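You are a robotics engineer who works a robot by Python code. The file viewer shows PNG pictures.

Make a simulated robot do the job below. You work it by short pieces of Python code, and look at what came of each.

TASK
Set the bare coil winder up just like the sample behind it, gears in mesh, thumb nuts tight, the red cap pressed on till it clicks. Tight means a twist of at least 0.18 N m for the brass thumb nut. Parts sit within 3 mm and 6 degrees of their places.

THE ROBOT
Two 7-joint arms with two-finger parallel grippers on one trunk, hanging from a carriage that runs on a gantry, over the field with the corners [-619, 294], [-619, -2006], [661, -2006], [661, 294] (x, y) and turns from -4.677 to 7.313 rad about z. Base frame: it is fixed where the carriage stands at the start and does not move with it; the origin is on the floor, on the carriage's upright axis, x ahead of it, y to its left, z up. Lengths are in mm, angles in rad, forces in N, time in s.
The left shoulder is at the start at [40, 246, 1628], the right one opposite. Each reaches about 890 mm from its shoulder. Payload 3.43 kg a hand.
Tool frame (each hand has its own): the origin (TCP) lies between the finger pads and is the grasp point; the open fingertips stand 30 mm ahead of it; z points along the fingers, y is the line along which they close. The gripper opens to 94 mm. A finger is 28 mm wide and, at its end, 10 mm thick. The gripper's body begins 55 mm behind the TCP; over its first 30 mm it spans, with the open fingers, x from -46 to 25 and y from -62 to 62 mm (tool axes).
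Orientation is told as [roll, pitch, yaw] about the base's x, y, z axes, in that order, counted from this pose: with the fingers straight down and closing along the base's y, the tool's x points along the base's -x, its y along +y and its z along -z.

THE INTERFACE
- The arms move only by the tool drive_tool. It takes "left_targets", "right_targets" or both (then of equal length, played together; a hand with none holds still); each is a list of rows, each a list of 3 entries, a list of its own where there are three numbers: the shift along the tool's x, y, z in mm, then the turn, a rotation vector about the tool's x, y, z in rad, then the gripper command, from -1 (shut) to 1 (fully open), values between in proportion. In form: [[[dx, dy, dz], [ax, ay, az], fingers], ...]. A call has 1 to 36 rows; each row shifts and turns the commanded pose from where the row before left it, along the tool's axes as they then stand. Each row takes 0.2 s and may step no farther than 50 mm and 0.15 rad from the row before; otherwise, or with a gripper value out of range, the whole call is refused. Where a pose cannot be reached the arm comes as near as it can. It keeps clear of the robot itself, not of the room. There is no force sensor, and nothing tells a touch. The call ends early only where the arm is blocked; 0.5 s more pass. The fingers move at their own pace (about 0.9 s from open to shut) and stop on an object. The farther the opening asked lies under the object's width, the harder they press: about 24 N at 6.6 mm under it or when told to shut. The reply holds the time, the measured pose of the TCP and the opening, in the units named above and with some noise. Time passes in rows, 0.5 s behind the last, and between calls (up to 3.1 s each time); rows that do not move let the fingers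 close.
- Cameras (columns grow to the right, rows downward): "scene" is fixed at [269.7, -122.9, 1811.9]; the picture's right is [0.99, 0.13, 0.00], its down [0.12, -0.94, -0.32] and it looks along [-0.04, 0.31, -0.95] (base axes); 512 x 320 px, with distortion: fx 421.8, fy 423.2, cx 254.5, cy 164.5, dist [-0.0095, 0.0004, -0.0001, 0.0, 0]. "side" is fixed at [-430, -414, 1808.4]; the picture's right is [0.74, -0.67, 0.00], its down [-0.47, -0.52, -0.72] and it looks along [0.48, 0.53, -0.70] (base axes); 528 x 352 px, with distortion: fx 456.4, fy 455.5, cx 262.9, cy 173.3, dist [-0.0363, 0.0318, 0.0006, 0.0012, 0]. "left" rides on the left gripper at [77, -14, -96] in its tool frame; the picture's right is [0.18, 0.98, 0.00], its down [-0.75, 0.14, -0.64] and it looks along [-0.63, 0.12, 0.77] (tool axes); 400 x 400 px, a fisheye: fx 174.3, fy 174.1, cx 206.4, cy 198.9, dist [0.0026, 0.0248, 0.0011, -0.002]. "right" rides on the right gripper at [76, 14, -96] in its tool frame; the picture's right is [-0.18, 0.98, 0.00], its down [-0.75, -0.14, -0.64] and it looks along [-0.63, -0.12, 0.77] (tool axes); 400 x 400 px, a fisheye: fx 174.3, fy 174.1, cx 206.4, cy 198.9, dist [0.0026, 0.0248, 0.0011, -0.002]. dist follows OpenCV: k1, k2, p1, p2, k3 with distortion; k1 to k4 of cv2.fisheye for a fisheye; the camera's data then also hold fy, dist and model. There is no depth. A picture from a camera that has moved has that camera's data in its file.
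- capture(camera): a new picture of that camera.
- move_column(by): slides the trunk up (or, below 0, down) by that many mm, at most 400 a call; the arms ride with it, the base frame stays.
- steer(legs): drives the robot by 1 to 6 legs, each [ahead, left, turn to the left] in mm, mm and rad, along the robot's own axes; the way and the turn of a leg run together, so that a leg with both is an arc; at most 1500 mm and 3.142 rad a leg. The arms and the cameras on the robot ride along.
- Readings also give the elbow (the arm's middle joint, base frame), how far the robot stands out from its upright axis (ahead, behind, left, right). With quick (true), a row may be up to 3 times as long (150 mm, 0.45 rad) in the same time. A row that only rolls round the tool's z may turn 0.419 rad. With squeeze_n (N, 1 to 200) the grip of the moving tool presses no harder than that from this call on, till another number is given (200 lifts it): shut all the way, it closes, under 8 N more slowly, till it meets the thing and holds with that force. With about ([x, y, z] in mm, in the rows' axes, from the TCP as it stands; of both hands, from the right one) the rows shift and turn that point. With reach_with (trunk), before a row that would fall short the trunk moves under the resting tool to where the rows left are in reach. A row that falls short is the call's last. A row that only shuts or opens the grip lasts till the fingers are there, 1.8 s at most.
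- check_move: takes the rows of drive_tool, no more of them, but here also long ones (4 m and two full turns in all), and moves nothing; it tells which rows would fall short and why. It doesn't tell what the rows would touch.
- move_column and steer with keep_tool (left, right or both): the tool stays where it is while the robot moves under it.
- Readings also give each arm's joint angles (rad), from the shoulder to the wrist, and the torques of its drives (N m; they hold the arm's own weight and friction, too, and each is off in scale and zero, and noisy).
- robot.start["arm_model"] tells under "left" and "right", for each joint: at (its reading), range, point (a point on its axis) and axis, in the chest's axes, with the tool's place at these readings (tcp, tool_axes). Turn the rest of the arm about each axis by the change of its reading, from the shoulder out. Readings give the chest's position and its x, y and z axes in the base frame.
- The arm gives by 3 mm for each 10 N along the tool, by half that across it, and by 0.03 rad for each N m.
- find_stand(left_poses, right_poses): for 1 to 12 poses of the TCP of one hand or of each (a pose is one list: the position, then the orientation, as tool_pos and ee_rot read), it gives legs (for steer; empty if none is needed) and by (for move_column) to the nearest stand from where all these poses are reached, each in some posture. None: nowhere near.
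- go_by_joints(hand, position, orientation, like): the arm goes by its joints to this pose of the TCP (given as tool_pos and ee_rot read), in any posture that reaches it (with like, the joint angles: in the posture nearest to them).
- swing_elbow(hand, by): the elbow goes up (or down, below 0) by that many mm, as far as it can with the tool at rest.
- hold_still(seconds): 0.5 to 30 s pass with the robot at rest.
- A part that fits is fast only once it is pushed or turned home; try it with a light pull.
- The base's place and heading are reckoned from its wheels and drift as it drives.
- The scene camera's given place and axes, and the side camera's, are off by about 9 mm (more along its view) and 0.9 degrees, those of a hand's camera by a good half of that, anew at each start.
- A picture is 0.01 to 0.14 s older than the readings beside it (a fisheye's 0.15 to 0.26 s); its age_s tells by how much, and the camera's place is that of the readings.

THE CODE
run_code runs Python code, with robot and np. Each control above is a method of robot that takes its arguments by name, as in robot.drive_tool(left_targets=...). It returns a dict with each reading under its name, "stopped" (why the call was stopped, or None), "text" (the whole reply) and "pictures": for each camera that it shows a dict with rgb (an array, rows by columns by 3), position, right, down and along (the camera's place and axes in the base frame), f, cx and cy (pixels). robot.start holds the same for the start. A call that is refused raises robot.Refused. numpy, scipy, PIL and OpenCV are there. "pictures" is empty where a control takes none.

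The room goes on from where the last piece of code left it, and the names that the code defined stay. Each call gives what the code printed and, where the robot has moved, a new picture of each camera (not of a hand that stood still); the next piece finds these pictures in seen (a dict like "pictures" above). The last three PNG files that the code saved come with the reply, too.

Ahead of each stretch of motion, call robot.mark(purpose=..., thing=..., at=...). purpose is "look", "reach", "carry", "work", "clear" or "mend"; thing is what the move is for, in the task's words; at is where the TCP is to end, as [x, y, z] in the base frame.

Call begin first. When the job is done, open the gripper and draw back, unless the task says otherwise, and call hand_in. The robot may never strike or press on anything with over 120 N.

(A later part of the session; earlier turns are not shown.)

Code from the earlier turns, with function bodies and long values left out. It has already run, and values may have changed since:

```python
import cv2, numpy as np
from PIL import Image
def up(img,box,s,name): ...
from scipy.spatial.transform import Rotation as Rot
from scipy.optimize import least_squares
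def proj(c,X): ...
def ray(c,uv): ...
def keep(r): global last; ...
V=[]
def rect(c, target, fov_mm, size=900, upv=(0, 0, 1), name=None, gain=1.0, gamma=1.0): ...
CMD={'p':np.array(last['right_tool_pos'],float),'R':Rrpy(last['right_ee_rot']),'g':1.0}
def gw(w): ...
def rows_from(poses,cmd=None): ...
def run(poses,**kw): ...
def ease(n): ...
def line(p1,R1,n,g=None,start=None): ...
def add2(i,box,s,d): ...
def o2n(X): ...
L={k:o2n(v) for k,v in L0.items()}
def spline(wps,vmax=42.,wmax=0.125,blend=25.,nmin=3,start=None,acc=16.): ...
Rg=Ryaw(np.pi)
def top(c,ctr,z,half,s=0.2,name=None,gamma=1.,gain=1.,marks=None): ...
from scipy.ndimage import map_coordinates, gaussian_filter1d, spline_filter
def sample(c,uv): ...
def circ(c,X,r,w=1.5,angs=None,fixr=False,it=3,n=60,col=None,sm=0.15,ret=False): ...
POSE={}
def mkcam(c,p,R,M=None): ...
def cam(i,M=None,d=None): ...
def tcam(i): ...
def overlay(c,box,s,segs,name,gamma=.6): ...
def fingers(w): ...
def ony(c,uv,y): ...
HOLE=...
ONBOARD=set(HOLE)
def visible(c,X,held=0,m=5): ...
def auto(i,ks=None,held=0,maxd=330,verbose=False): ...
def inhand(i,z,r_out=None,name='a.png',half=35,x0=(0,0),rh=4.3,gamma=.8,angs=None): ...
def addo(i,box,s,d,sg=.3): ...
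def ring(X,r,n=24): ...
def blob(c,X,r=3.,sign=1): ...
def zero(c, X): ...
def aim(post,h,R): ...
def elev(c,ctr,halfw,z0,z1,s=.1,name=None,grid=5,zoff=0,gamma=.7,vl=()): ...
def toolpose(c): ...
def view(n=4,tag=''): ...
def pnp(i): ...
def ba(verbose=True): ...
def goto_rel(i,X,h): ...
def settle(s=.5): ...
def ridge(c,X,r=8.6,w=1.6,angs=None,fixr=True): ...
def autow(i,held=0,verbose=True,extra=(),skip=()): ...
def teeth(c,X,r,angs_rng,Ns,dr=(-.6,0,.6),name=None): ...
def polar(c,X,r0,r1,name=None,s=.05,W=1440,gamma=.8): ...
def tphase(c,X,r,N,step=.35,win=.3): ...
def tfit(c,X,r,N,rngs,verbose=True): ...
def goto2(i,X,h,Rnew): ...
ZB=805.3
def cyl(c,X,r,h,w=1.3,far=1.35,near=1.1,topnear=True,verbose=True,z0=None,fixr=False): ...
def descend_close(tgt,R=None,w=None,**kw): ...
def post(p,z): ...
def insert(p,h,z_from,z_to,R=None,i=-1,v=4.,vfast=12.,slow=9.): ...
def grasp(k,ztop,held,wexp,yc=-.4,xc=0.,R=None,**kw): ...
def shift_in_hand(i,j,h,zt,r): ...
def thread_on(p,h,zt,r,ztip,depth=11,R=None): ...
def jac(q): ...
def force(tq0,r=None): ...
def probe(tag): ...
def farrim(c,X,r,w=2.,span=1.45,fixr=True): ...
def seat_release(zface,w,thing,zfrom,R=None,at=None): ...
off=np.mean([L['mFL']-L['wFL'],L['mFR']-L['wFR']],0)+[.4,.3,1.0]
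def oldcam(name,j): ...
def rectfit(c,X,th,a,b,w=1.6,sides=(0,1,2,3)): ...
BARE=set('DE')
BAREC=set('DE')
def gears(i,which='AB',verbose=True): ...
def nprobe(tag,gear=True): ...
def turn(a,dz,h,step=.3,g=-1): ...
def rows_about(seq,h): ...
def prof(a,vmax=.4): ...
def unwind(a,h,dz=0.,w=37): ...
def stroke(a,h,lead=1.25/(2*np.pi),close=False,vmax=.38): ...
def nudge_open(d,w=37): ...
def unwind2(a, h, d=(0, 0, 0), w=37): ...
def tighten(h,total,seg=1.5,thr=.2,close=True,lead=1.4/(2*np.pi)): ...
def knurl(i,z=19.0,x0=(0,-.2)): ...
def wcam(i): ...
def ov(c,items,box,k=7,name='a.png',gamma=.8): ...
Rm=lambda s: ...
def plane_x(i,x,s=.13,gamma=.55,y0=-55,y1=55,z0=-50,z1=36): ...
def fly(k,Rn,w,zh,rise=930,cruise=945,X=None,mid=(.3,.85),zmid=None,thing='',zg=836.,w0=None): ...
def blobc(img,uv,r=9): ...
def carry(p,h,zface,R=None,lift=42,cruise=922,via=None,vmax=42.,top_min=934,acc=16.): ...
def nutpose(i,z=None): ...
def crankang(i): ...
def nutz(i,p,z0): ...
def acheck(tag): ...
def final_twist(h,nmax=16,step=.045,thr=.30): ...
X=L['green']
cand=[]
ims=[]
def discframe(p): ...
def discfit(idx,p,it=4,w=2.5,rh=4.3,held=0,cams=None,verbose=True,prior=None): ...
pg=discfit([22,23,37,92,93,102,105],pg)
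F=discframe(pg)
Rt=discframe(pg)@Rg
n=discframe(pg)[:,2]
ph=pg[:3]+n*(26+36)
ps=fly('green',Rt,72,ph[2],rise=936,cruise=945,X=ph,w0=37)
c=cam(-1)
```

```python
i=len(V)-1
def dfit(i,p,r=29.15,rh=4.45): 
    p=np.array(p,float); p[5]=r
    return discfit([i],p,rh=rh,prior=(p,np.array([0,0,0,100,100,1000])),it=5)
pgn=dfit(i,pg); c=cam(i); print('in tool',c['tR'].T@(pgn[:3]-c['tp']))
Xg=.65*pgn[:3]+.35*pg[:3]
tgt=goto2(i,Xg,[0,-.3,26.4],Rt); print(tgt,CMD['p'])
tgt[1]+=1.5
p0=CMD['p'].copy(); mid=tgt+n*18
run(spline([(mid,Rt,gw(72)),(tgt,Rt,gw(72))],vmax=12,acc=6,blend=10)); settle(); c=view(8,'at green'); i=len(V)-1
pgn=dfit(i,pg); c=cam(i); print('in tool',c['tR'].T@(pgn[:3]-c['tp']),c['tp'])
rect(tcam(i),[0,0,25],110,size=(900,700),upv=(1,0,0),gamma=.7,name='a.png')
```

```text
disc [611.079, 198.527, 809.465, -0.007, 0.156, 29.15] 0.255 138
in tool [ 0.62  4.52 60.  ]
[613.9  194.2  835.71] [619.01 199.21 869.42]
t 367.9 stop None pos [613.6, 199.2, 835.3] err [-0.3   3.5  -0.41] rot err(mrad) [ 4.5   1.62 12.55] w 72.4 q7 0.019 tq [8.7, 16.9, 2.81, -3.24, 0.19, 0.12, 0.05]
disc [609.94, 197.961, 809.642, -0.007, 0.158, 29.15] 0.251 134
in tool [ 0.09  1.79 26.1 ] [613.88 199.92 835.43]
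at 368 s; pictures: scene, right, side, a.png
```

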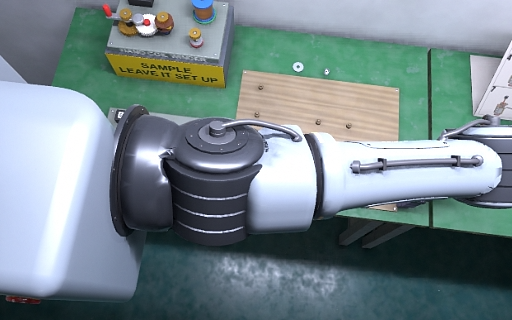

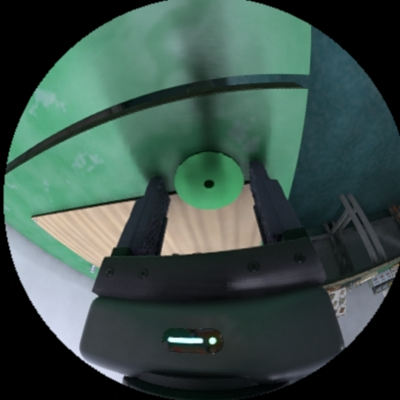

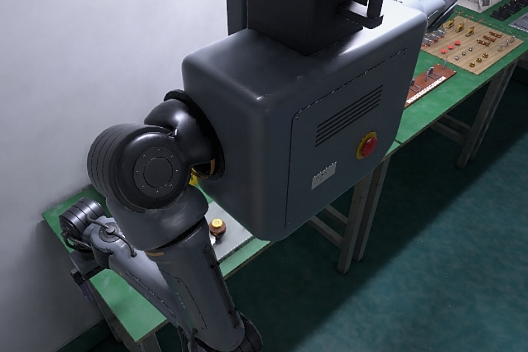

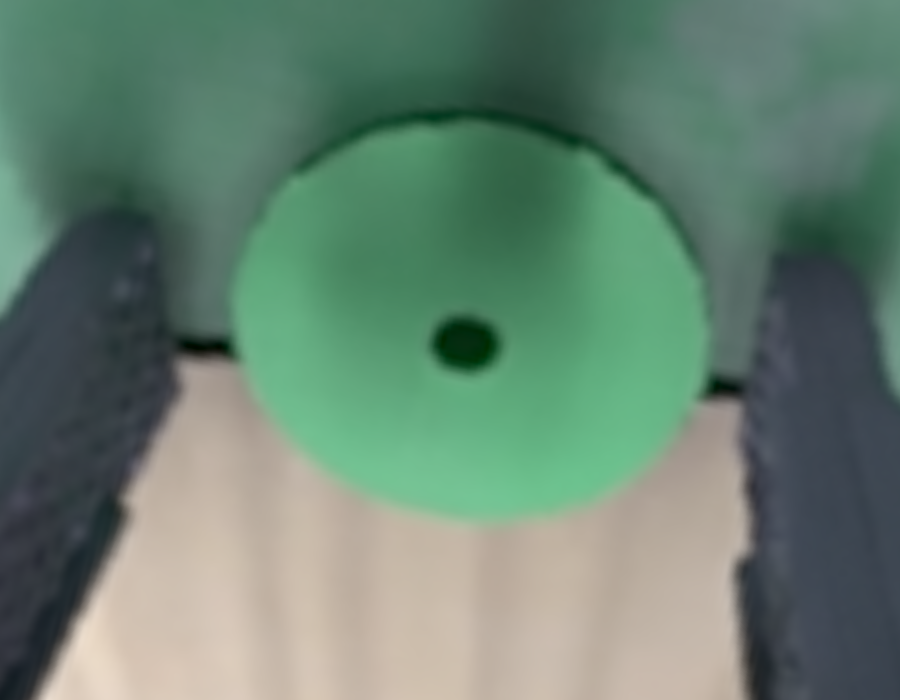

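```python
t2=CMD['p']+[0,-1.8,0]-n*.6
run([(t2,Rt,gw(72)),(t2,Rt,-1)]); c=view(8,'grasp green'); i=len(V)-1
def hfit(i,p0,r,rh=4.45,tilt=30):
    p0=np.r_[p0[:3],0,0,r]; ct=tcam(i); return discfit([i],p0,cams=[ct],rh=rh,prior=(p0,np.array([0,0,0,tilt,tilt,1000])),it=5)
ph_=hfit(i,[0,0,26],29.15)
rect(tcam(i),[0,0,25],110,size=(900,700),upv=(1,0,0),gamma=.7,name='a.png')
```

```text
t 369.8 stop None pos [613.7, 198.6, 834.3] err [-0.11  4.71 -0.82] rot err(mrad) [ 0.56  0.59 10.17] w 57.2 q7 0.017 tq [8.39, 15.79, 2.1, -3.56, -0.1, 0.09, 0.09]
disc [0.25, -0.049, 25.284, 0.051, -0.006, 29.15] 0.2 124
at 370 s; pictures: scene, right, side, a.png
```

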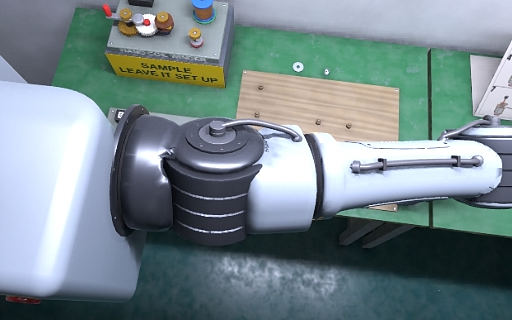

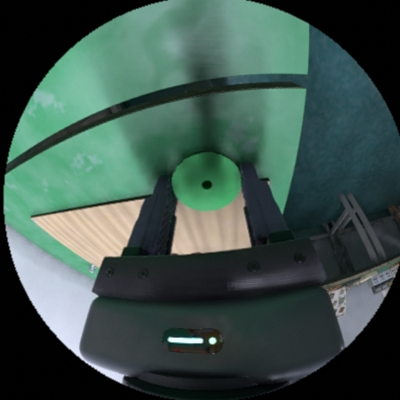

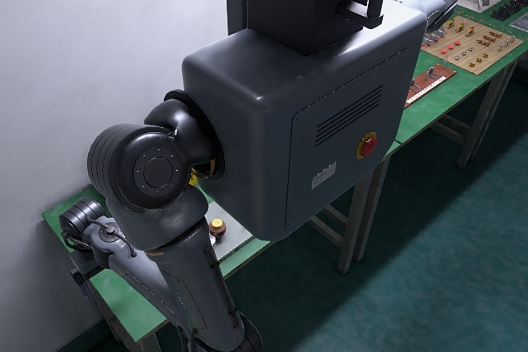

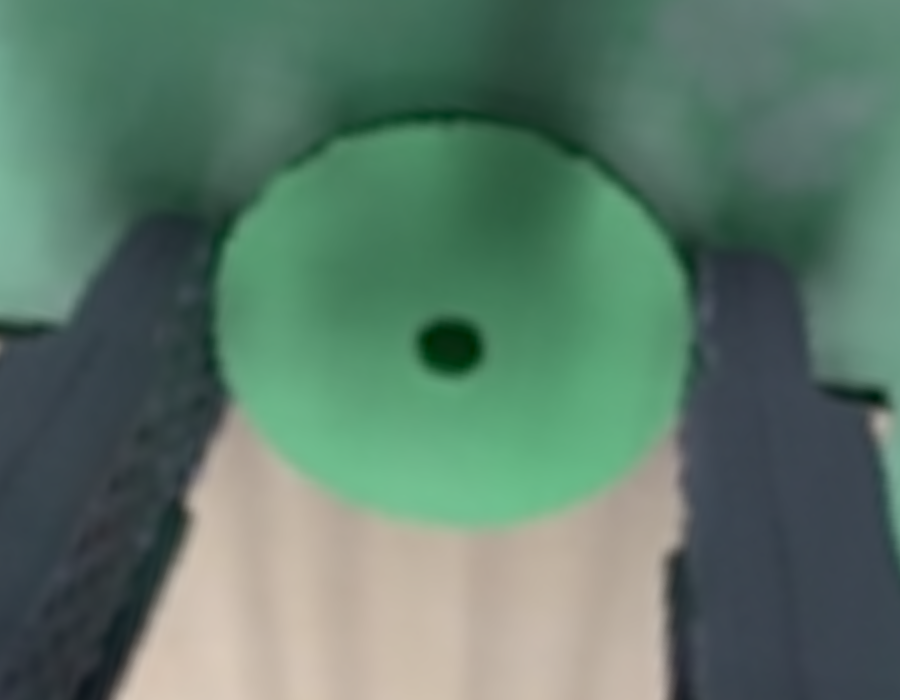

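```python
h=np.array([.2,-.25,29.8])
robot.mark(purpose='carry',thing='green felt disc',at=[66.,273.4,855.])
carry('D',h,890+4.5,R=Rg,lift=45,cruise=925,vmax=36,acc=10); i=len(V)-1
ph_=hfit(i,[0,0,26],29.15); print(inhand(-1,25.8,29.15,half=45,x0=(.2,-.2)))
autow(-1,held=30,skip=('Dt',)); gears(-1); pnp(-1); c=cam(-1); print('face',c['tp']+c['tR']@h,'post',L['Dt'],L['Db'])
up(c['rgb'],(60,20,340,260),4,'b.png')
```

```text
t 374.5 stop None pos [65.5, 274.9, 923.1] err [ 0.35  0.56 -1.2 ] rot err(mrad) [ 3.   -1.99  3.6 ] w 57.2 q7 1.412 tq [16.97, 1.17, 6.42, 0.95, -0.18, 0.35, 0.1]
disc [-0.693, -0.288, 26.582, 0.003, -0.12, 29.15] 0.147 103
hole (array([ 0.45,  0.09, 25.8 ]), np.float64(3.2981586931543343), 0.20220226652418213, np.float64(1.0))
rim (array([-0.46, -0.85, 25.8 ]), np.float64(29.309646335482622), 0.09923761104417395, np.float64(0.9625))
((array([ 0.45,  0.09, 25.8 ]), np.float64(3.2981586931543343), 0.20220226652418213, np.float64(1.0)), (array([-0.46, -0.85, 25.8 ]), np.float64(29.309646335482622), 0.09923761104417395, np.float64(0.9625)))
[('Eb', [-0.0, 0.3]), ('wFR', [-0.1, 0.0]), ('wBR', [0.2, -0.2]), ('sFL', [0.0, -0.3])]
face [ 65.07 276.22 894.19] post [ 65.93 273.31 890.39] [ 65.85 273.29 822.63]
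at 375 s; pictures: scene, right, side, a.png, b.png
```

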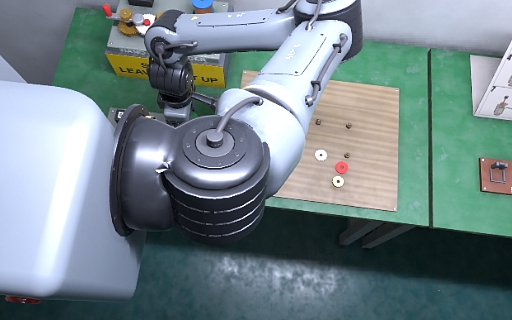

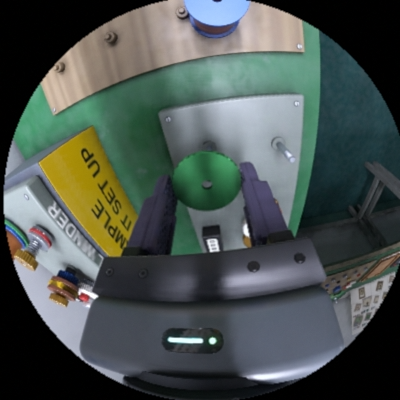

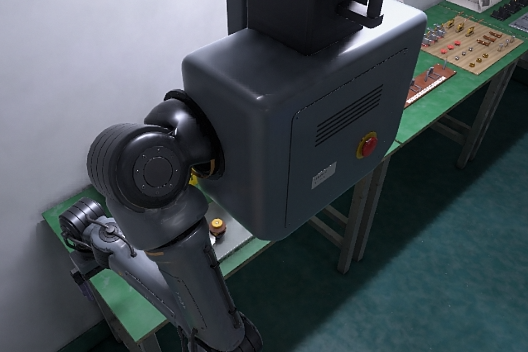

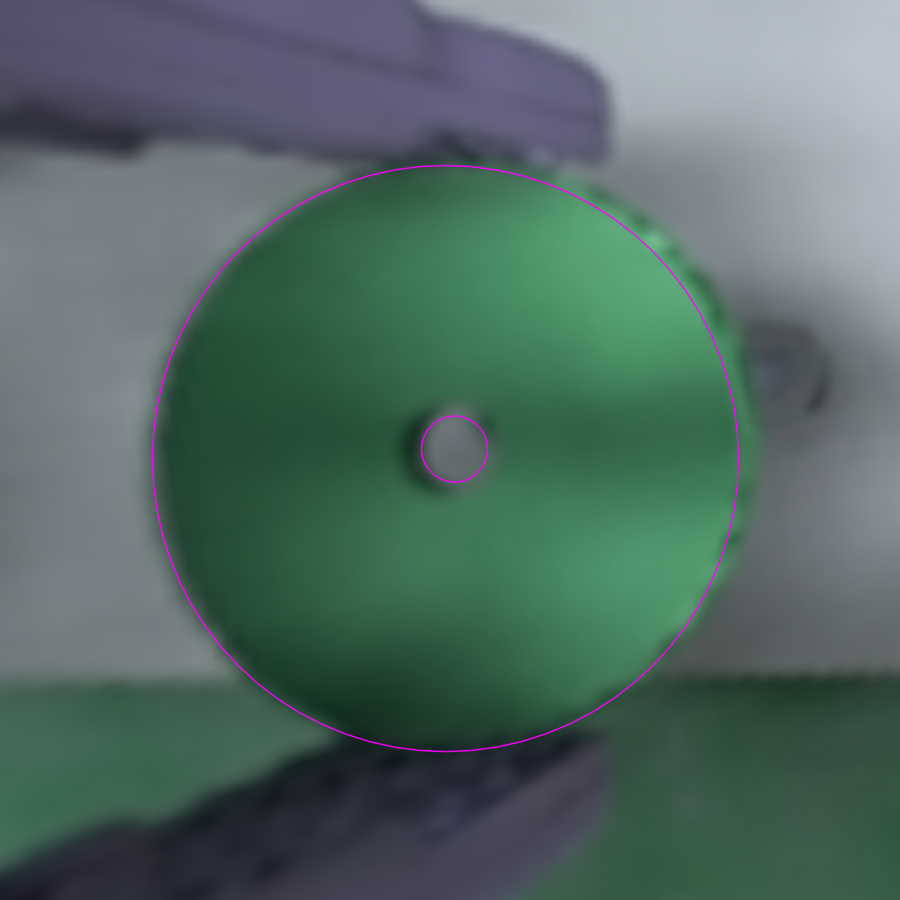

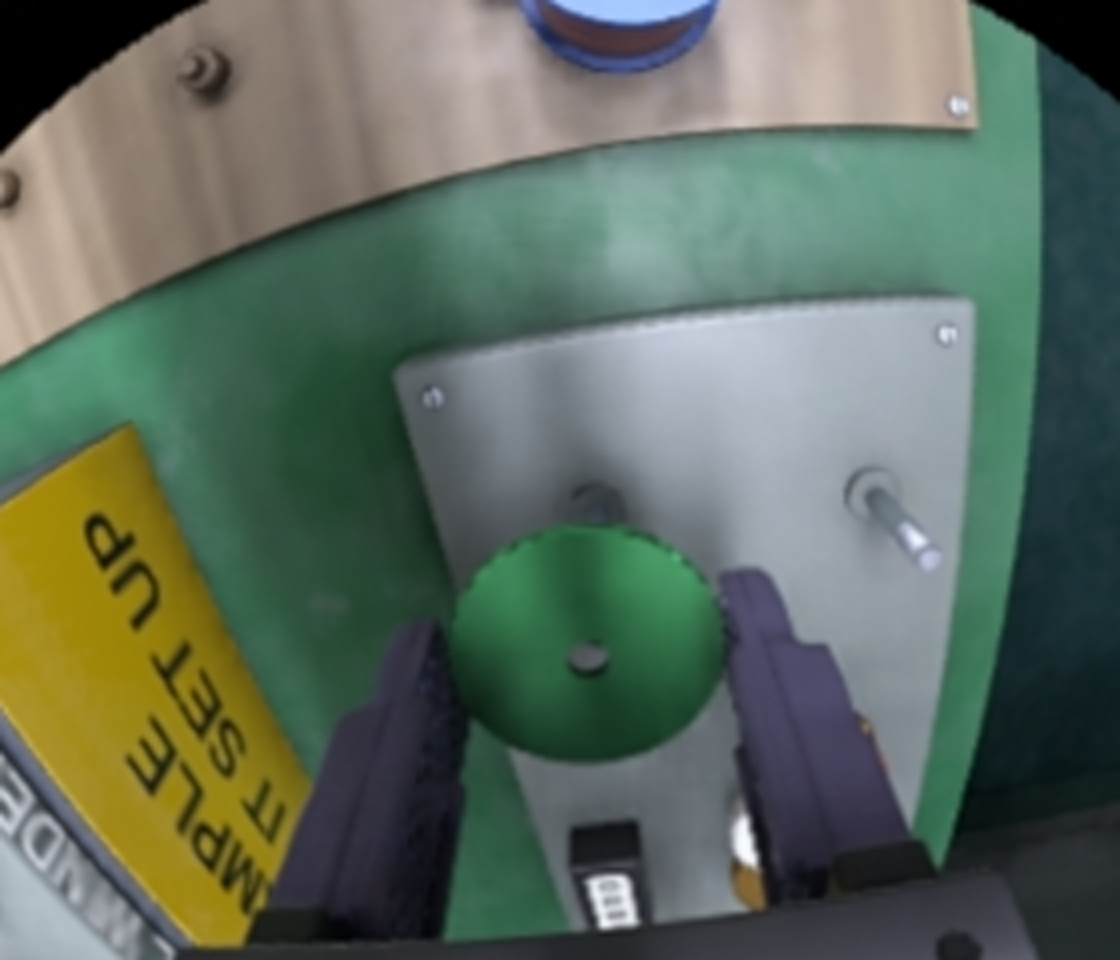

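```python
ct=tcam(-1)
print(circ(ct,[-.3,-.2,25.8],29.2,angs=np.linspace(2.0,4.2,60),fixr=True,col=[1,0,1]), circ(ct,[-.3,-.2,29.8],29.2,angs=np.linspace(-1.0,1.1,60),fixr=True,col=[1,0,1]))
print(circ(ct,[-.3,-.2,25.8],4.4,col=[0,1,0],angs=np.linspace(2.2,4.6,40),fixr=True,w=1.),circ(ct,[-.3,-.2,25.8],4.4,col=[-1,1,-1],angs=np.linspace(-1.5,1.5,40),fixr=True,w=1.))
top(ct,(0,0),25.8,9,.025,'a.png',gamma=.7,marks=[(-.3,-.2,4.4)])
c=cam(-1); ov(c,[(post('D',825),8.8,(255,0,255)),(post('E',825),8.8,(255,0,255)),(post('E',865.6),3.3,(255,0,255)),(post('D',890),3.3,(255,0,255))],(170,120,310,210),8,name='b.png')
print(POSE[len(V)-1],V[-1]['tool'],c['tp'])
```

```text
(array([-0.58, -0.9 , 25.8 ]), 29.2, 0.07562971776780501, np.float64(1.0)) (array([ 0.14,  0.07, 29.8 ]), 29.2, 0.22819392819407228, np.float64(0.9))
(array([-0.51, -0.17, 25.8 ]), 4.4, 0.05279556098073579, np.float64(1.0)) (array([-0.51, -0.3 , 25.8 ]), 4.4, 0.10082439690742054, np.float64(0.85))
[-0.62  1.12  0.04  0.    0.    0.  ] [ 65.5 274.9 923.1] [ 64.8  275.85 923.99]
at 375 s; pictures: a.png, b.png
```

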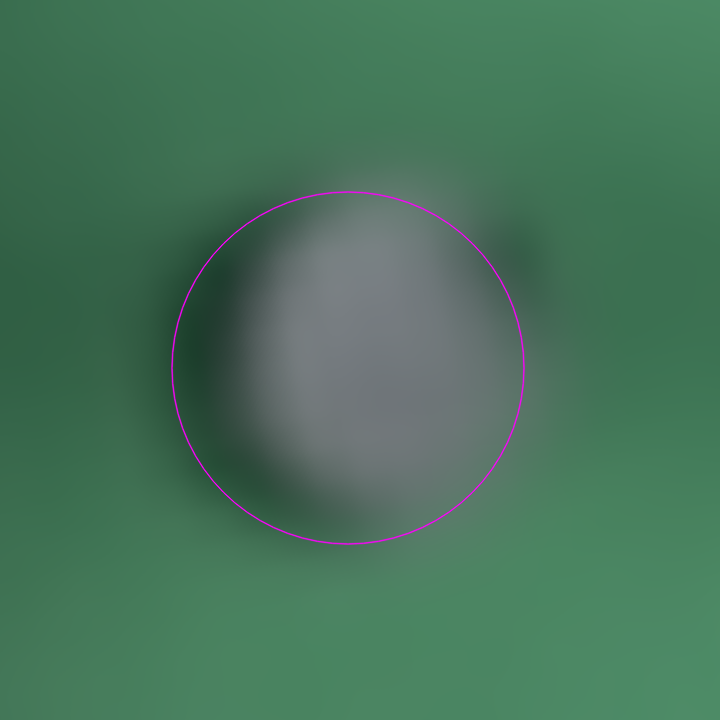

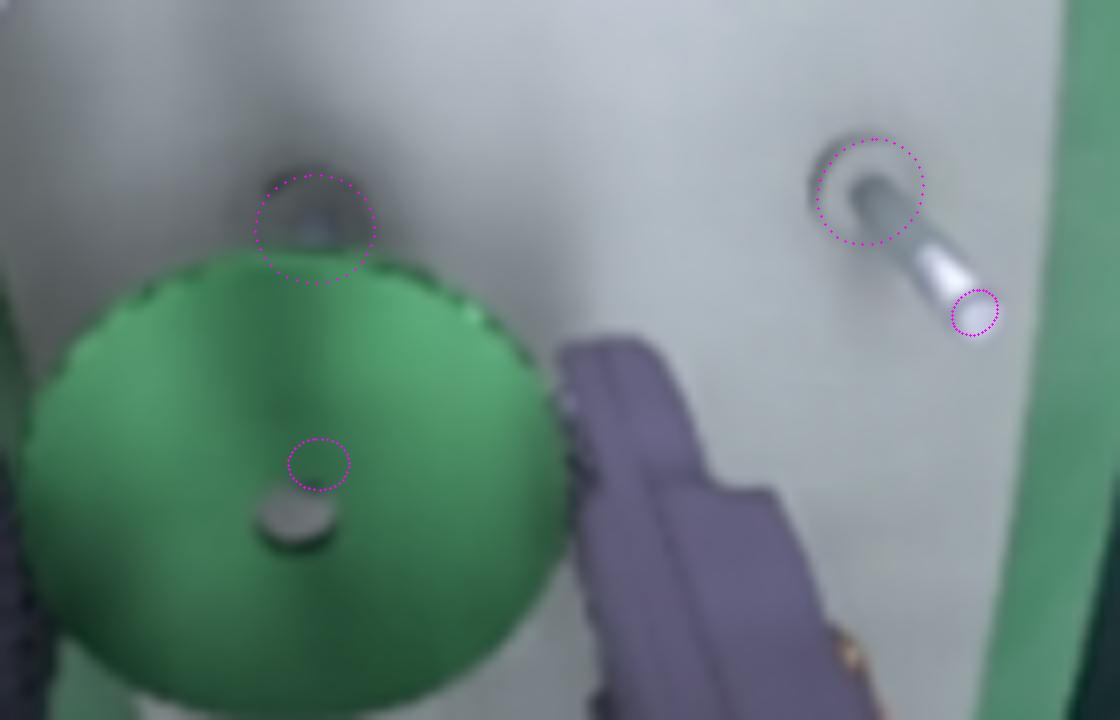

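```python
h=np.array([-.35,-.25,29.8])
t=goto2(-1,post('D',892.8),h,Rg); print(t-CMD['p'])
run([(CMD['p']+(t-CMD['p'])*[.7,.7,.3],Rg,-1),(t,Rg,-1)]); settle(); c=view(8,'low D green 2')
autow(-1,held=30,skip=('Dt',)); c=cam(-1); print('face',c['tp']+c['tR']@h,'post',L['Dt'],L['Db'])
ov(c,[(post('D',825),8.8,(255,0,255)),(post('E',825),8.8,(255,0,255)),(post('E',865.6),3.3,(255,0,255)),(post('D',890),3.3,(255,0,255))],(170,120,310,210),8,name='b.png')
```

```text
[ 1.33 -2.93 -1.39]
t 375.7 stop None pos [66.8, 272.2, 921.6] err [ 0.32  0.79 -1.31] rot err(mrad) [ 3.   -1.99  3.6 ] w 57.2 q7 1.412 tq [16.17, 1.12, 6.14, 1.5, 0.01, 0.16, 0.06]
[('Eb', [0.1, 0.5]), ('wFR', [0.0, 0.1]), ('wBR', [0.2, -0.3]), ('sFL', [-0.3, -0.1])]
face [ 66.31 272.92 892.8 ] post [ 65.93 273.31 890.39] [ 65.85 273.29 822.63]
at 376 s; pictures: scene, right, side, b.png
```

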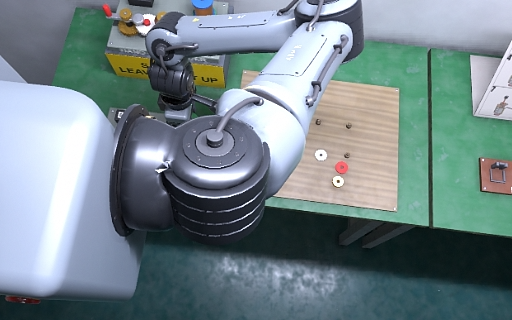

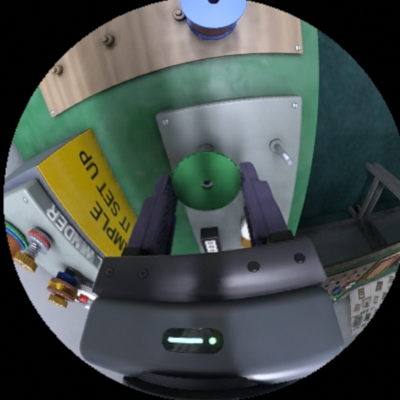

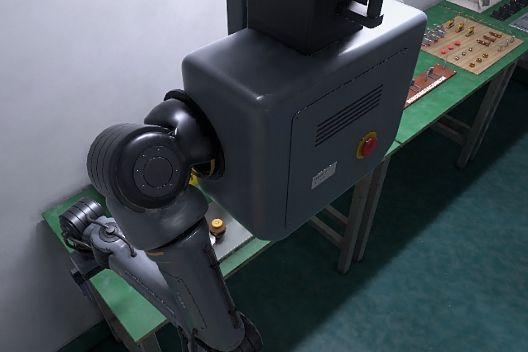

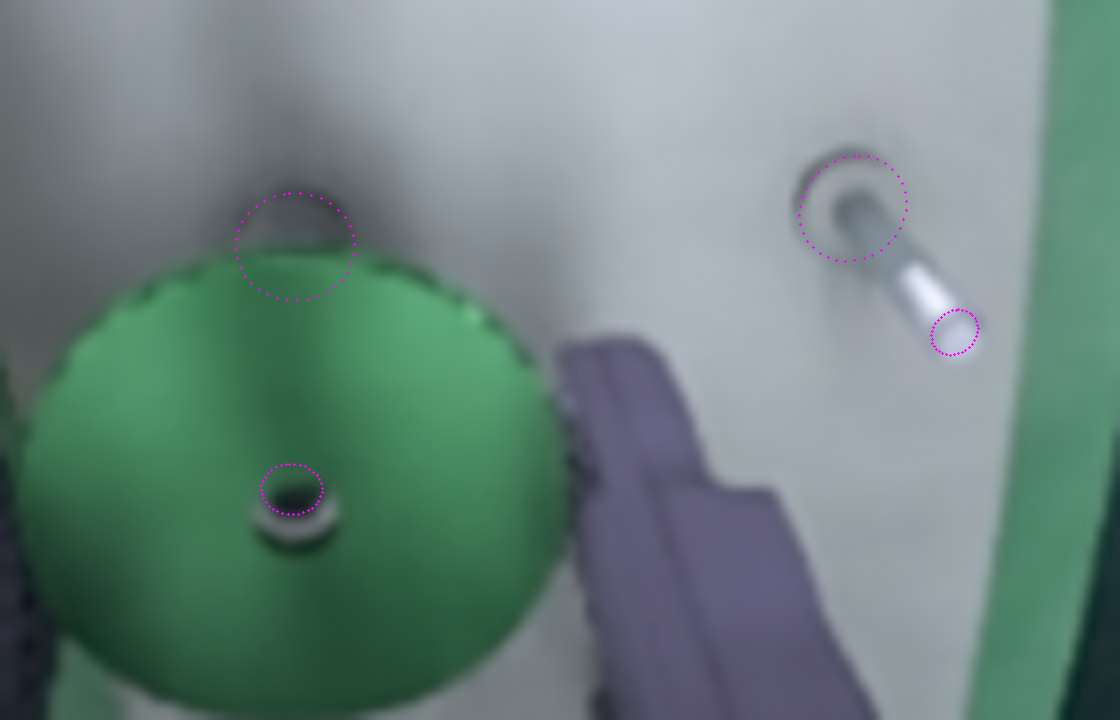

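```python
i0=len(V)-1; tq0=V[i0]['tq']
ps=insert('D',h,892.8,890-12); run(ps); settle(); c=view(5,'on D green')
print(shift_in_hand(i0,len(V)-1,h,25.8,29.2),force(tq0)[:3])
autow(-1,held=30,skip=('Dt',)); c=cam(-1); print('face',c['tp']+c['tR']@h)
top(tcam(-1),(0,0),25.8,42,.1,'a.png',gamma=.7,marks=[(-.35,-.25,4.4),(-.35,-.25,29.2)])
```

```text
t 377.5 stop None pos [65.3, 272.4, 905.9] err [-0.72  0.63 -2.21] rot err(mrad) [ 3.   -1.99  3.6 ] w 57.2 q7 1.377 tq [16.26, 1.46, 6.14, 1.42, 0.07, 0.13, 0.03]
(np.float64(0.9971069520310543), np.float64(0.0)) [ 0.38 -0.54  0.34]
[('Eb', [0.2, -0.1]), ('wFR', [0.0, 0.2]), ('wBR', [-0.0, -0.0]), ('sFL', [-0.2, 0.1])]
face [ 65.61 272.89 876.64]
at 378 s; pictures: scene, right, side, a.png
```

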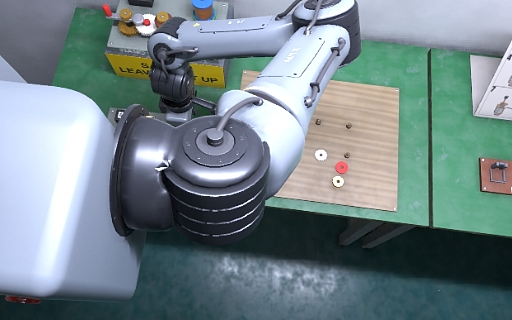

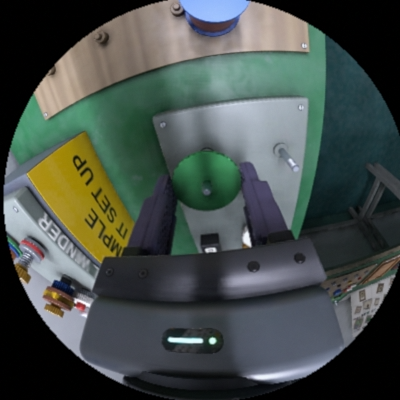

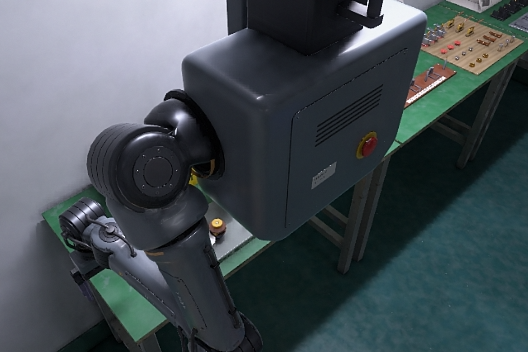

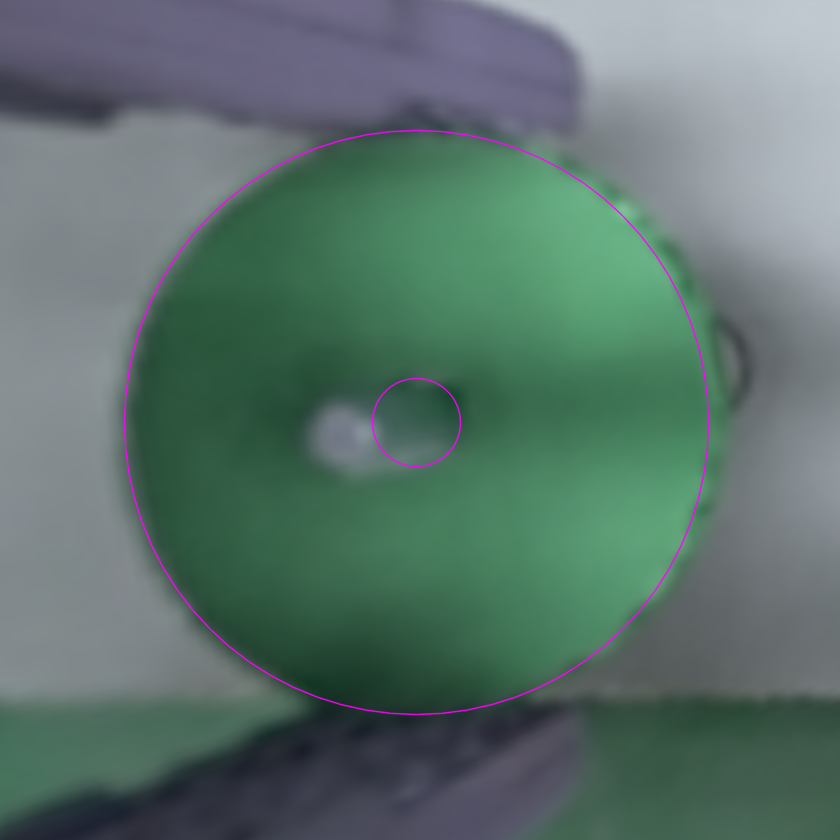

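```python
CMD['p']=CMD['p'].copy()
tgt=CMD['p']+[.2,.3,825.3-876.7]; run(spline([(tgt,Rg,-1)],vmax=12,acc=4)); print(force(tq0)[:3]); c=view(4,'seat green'); print(shift_in_hand(i0,len(V)-1,h,25.8,29.2))
robot.mark(purpose='clear',thing='green felt disc',at=[66.,273.4,935.])
run([(tgt,Rg,gw(70))]); c=view(6,'released green'); BARE.discard('D'); BAREC.discard('D')
autow(-1,held=30); c=cam(-1); print(c['tp'])
top(c,post('D',0),829,42,.1,'a.png',gamma=.7,marks=[(*post('D',0)[:2],4.4),(*post('D',0)[:2],29.2)])
```

```text
t 379.9 stop None pos [66.3, 273.4, 856.3] err [ 0.08  1.33 -0.41] rot err(mrad) [ 3.01 -1.99  5.6 ] w 57.2 q7 1.253 tq [14.91, 1.76, 5.39, 0.68, 0.09, 0.17, -0.01]
[-0.42 -0.22 -4.79]
(np.float64(0.771296770822992), np.float64(-1.0))
t 380.7 stop None pos [65.9, 272.8, 854.8] err [-0.32  0.73 -1.91] rot err(mrad) [ 1.01 -2.    5.59] w 70.3 q7 1.251 tq [16.22, 1.68, 5.93, 1.79, 0.04, 0.17, 0.06]
[('wFR', [-0.1, 0.2]), ('wBR', [0.1, -0.2])]
[ 66.66 273.11 855.73]
at 381 s; pictures: scene, right, side, a.png
```

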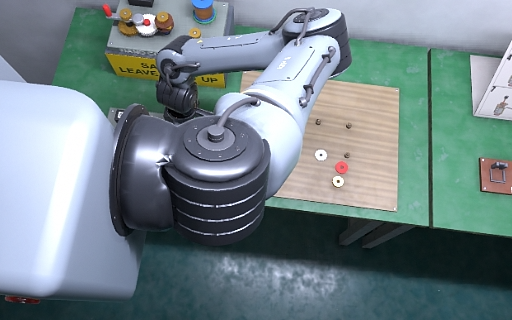

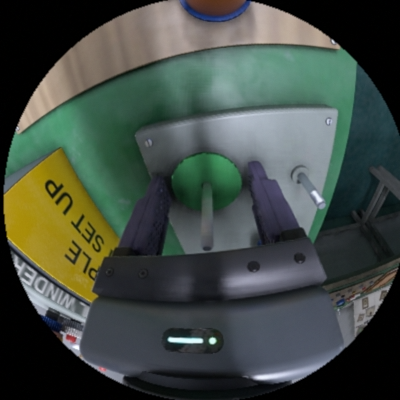

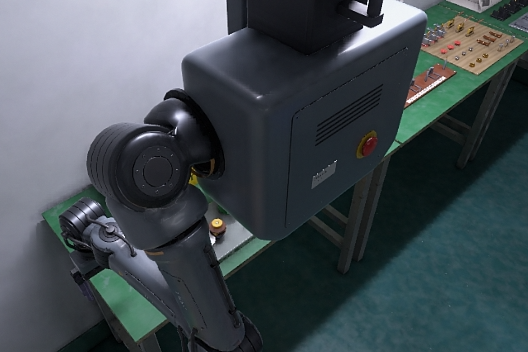

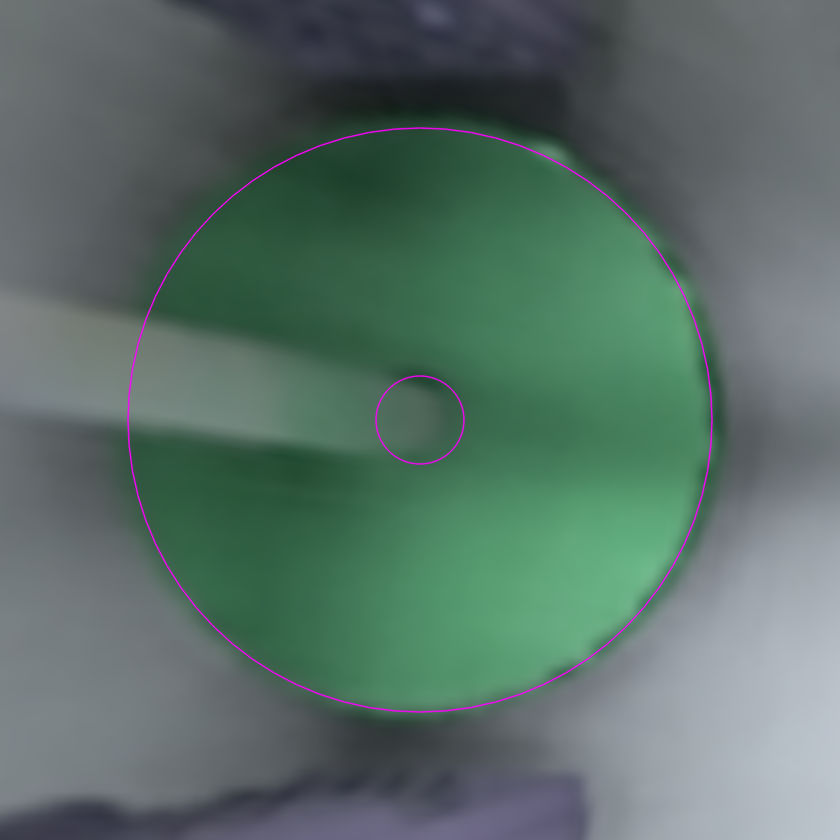

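```python
X=np.array([216.5,241,835]); cand=[]
for i in range(len(V)):
    c=cam(i); d=X-c['position']; D=np.linalg.norm(d)
    if D<240 and visible(c,X,0,2) and visible(c,X+[0,0,22],0,2): cand.append((i,V[i]['tag'],round(D),round(-d[2]/D,2),c['position'].round(0).tolist()))
for x in cand: print(x)
Ds=post('D',855)+off
im1=elev(cam(1),Ds,45,Ds[2]-45,Ds[2]+45,s=.15,zoff=off[2])
im0=top(cam(0),Ds,881.5+off[2],45,.15,gamma=.8)
Image.fromarray(np.hstack([im1,im0])).save('a.png')
```

```text
(66, 'hover brownA', 206, np.float64(0.63), [279.0, 388.0, 964.0])
at 381 s; pictures: a.png
```

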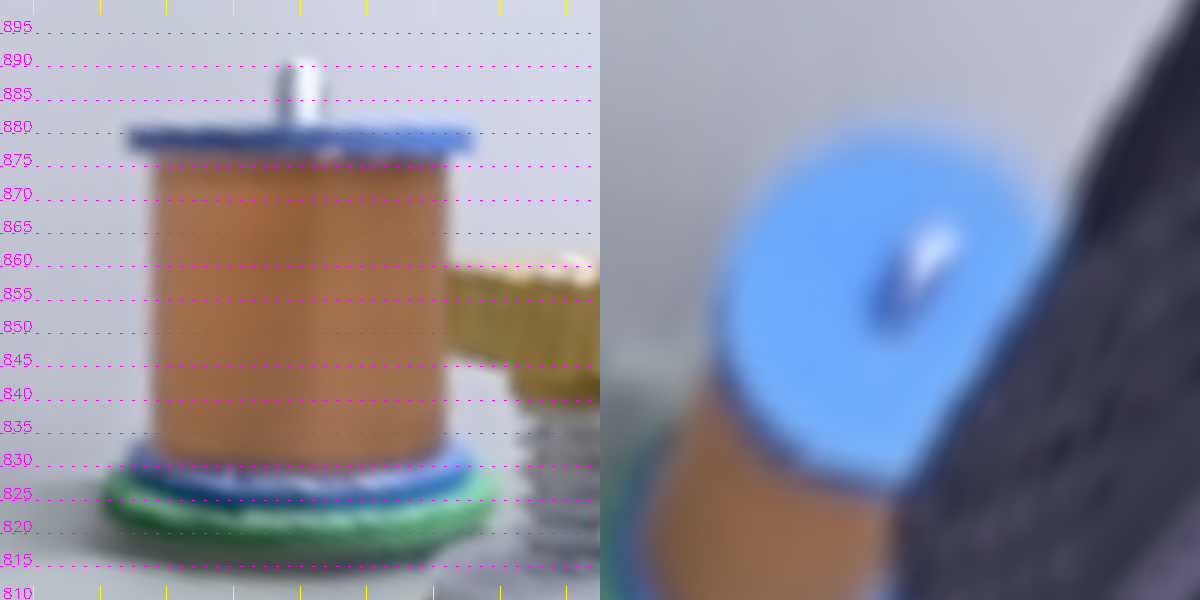

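```python
ims=[]
idx=[66]+[i for i in range(len(V)) if V[i]['tag'] in ('low D','hover nut1','hover brownB','hover white')]
print([(i,V[i]['tag'],cam(i)['position'].round(0).tolist()) for i in idx])
for i in idx[:6]:
    c=cam(i); im,uv=rect(c,[216.5,241,832],110,size=(420,420),upv=(0,0,1),gamma=.7); cv2.putText(im,str(i),(5,15),0,.5,(255,255,255),1); ims.append(im)
while len(ims)%3: ims.append(0*ims[0])
Image.fromarray(np.vstack([np.hstack(ims[k:k+3]) for k in range(0,len(ims),3)])).save('a.png')
for i in idx[:6]:
    try: cyl(cam(i),L['spool'],26,52,topnear=False,near=.8)
    except Exception as e: print(e)
```

```text
[(66, 'hover brownA', [279.0, 388.0, 964.0]), (27, 'hover brownB', [392.0, 247.0, 972.0]), (30, 'hover white', [391.0, 225.0, 968.0]), (71, 'hover nut1', [240.0, 444.0, 965.0]), (132, 'low D', [147.0, 261.0, 1018.0])]
cyl [216.21 239.54  26.07  52.25] 0.17 [31, 25]
cyl [215.36 241.13  26.56  50.72] 0.19 [27, 28]
cyl [216.49 240.94  25.37  52.91] 0.1 [22, 30]
cyl [216.26 239.5   25.99  52.13] 0.18 [26, 26]
cyl [216.78 240.95  26.1   49.58] 0.17 [20, 30]
at 381 s; pictures: a.png
```

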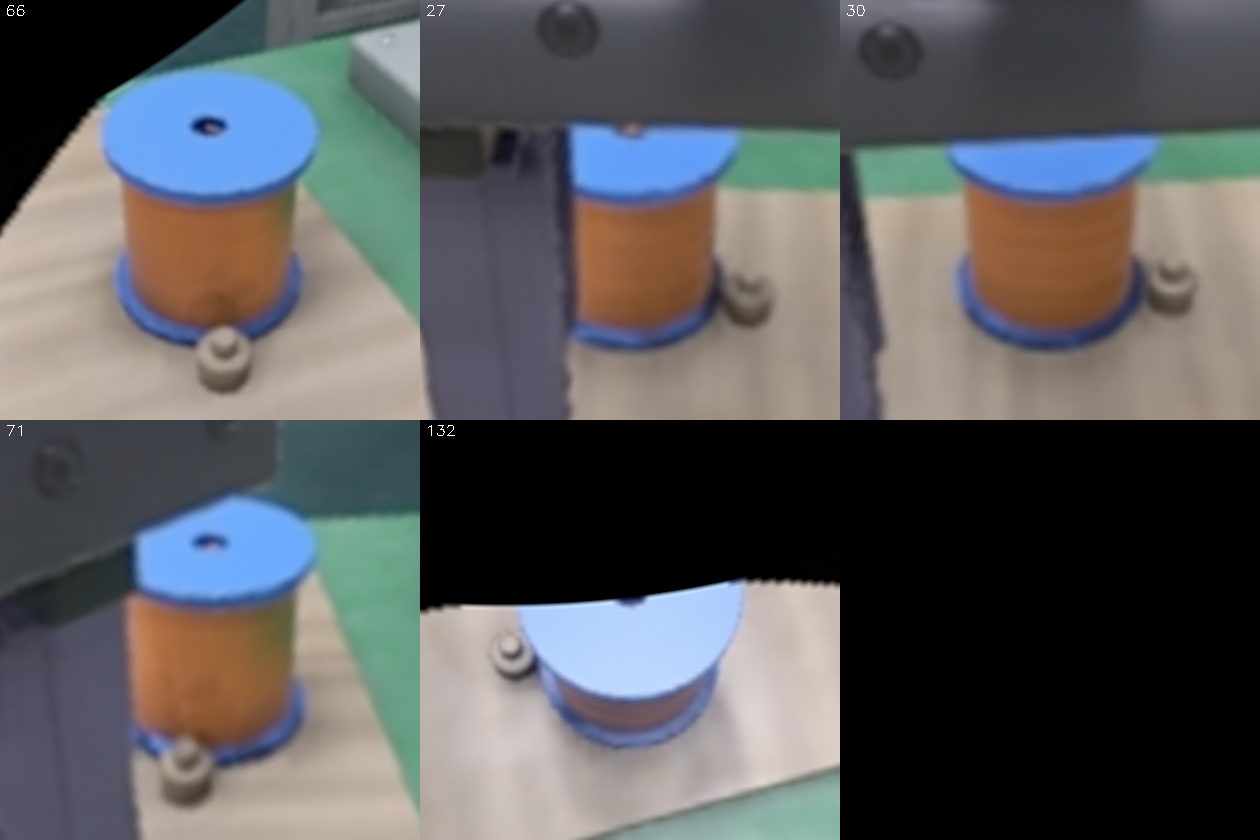

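```python
L['spool']=np.array([216.4,240.6,857.5]); p0=CMD['p'].copy(); ph=np.r_[L['spool'][:2],899]
ps=spline([(np.r_[p0[:2],934],Rg,gw(70)),(np.r_[p0[:2]+.35*(ph-p0)[:2],938],Rg,gw(68)),(np.r_[p0[:2]+.92*(ph-p0)[:2],918],Rg,gw(68)),(ph,Rg,gw(68))],blend=22,vmax=36,acc=14)
print(np.array([p[0] for p in ps]).round(1))
robot.mark(purpose='reach',thing='spool',at=[216.4,240.6,860.])
run(ps); settle(); c=view(8,'hover spool'); ONBOARD.discard('spool'); print(auto(-1,verbose=True)); c=cam(-1); print(c['tp'])
print(circ(c,L['spool'],4.4),circ(c,L['spool'],26,angs=np.linspace(2.2,4.1,60),fixr=True)); print(cyl(c,L['spool'],26,52,far=.9,near=.8,topnear=True))
top(c,L['spool'],857.5,45,.11,'a.png',marks=[(*L['spool'][:2],4.4),(*L['spool'][:2],26)])
```

```text
[[ 66.2 272.1 864.1]
 [ 66.2 272.1 883.7]
 [ 66.3 272.1 915.3]
 [ 79.1 269.4 934.7]
 [109.6 263.  937.1]
 [139.9 256.6 933.1]
 [170.1 250.3 926. ]
 [199.5 244.2 917.9]
 [212.4 241.4 905.1]
 [216.4 240.6 899. ]]
t 383.2 stop None pos [217.5, 244.1, 897.1] err [ 1.1  3.5 -1.9] rot err(mrad) [-0.99 -2.    5.59] w 68.3 q7 1.009 tq [13.04, 5.36, 5.04, 1.51, 0.05, 0.35, -0.01]
[]
[217.65 243.88 897.37]
(array([217.42, 241.74, 857.5 ]), np.float64(4.286702643280566), 0.10195589074538886, np.float64(1.0)) (array([217.88, 241.38, 857.5 ]), 26, 0.11144569400046933, np.float64(1.0))
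cyl [217.95 241.39  25.36  53.12] 0.15 [40, 19, 30]
[217.95 241.39  25.36  53.12]
at 384 s; pictures: scene, right, side, a.png
```

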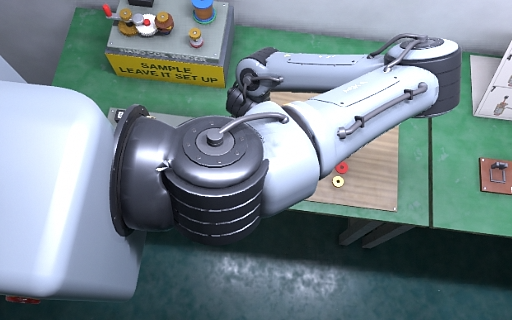

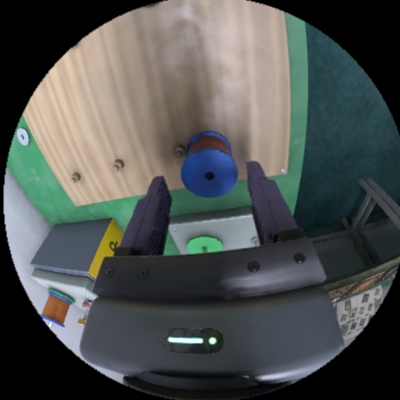

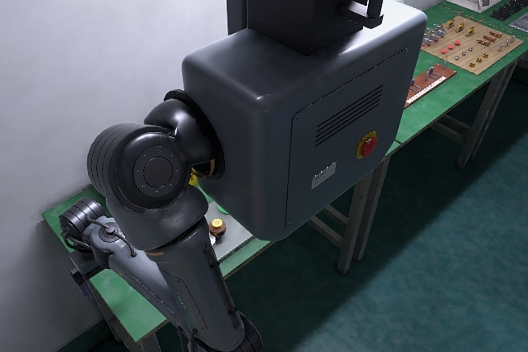

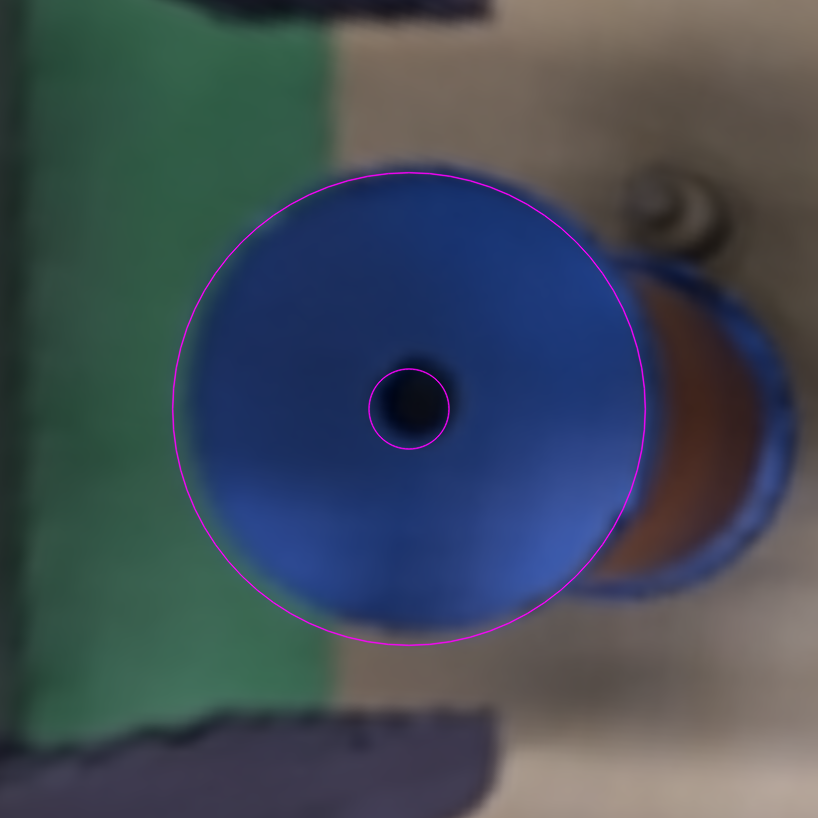

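```python
L['spool']=np.array([217.45,241.6,857.5])
tgt=goto2(-1,L['spool'],[0,-.3,4.],Rg)+[0,.6,0]; print(tgt)
descend_close(tgt,Rg); c=view(8,'grasp spool'); ct=tcam(-1); print(c['tool'],cam(-1)['tp'])
zt=cam(-1)['tp'][2]-857.5
def spoolpose(i,z):
    ct=tcam(i); f=lambda o: None if o is None else (o[0][:2].round(2).tolist(),round(o[1],2),round(o[2],2))
    return f(circ(ct,[0,-.3,z],4.3)), f(circ(ct,[0,-.3,z],25.7,angs=np.linspace(2.3,4.0,50),fixr=True,w=2)), f(circ(ct,[0,-.3,z+52],25.7,angs=np.linspace(-.9,.9,50),fixr=True,w=2))
print(zt,spoolpose(len(V)-1,zt))
top(ct,(10,0),zt,(50,40),.11,'a.png',gamma=.7,marks=[(0,-.3,4.4),(0,-.3,25.7)])
```

```text
[216.2  238.63 863.13]
t 386.1 stop None pos [216.0, 239.8, 862.1] err [-0.2   1.17 -1.03] rot err(mrad) [-0.99 -2.    5.59] w 51.1 q7 0.934 tq [13.51, 5.94, 4.94, 1.63, -0.04, 0.45, 0.06]
[216.  239.8 862.1] [216.21 239.48 863.16]
5.659526343015955 (([-0.58, -0.2], np.float64(4.45), 0.05), ([-0.56, -0.37], 25.7, 0.16), ([-0.23, 0.18], 25.7, 0.2))
at 386 s; pictures: scene, right, side, a.png
```

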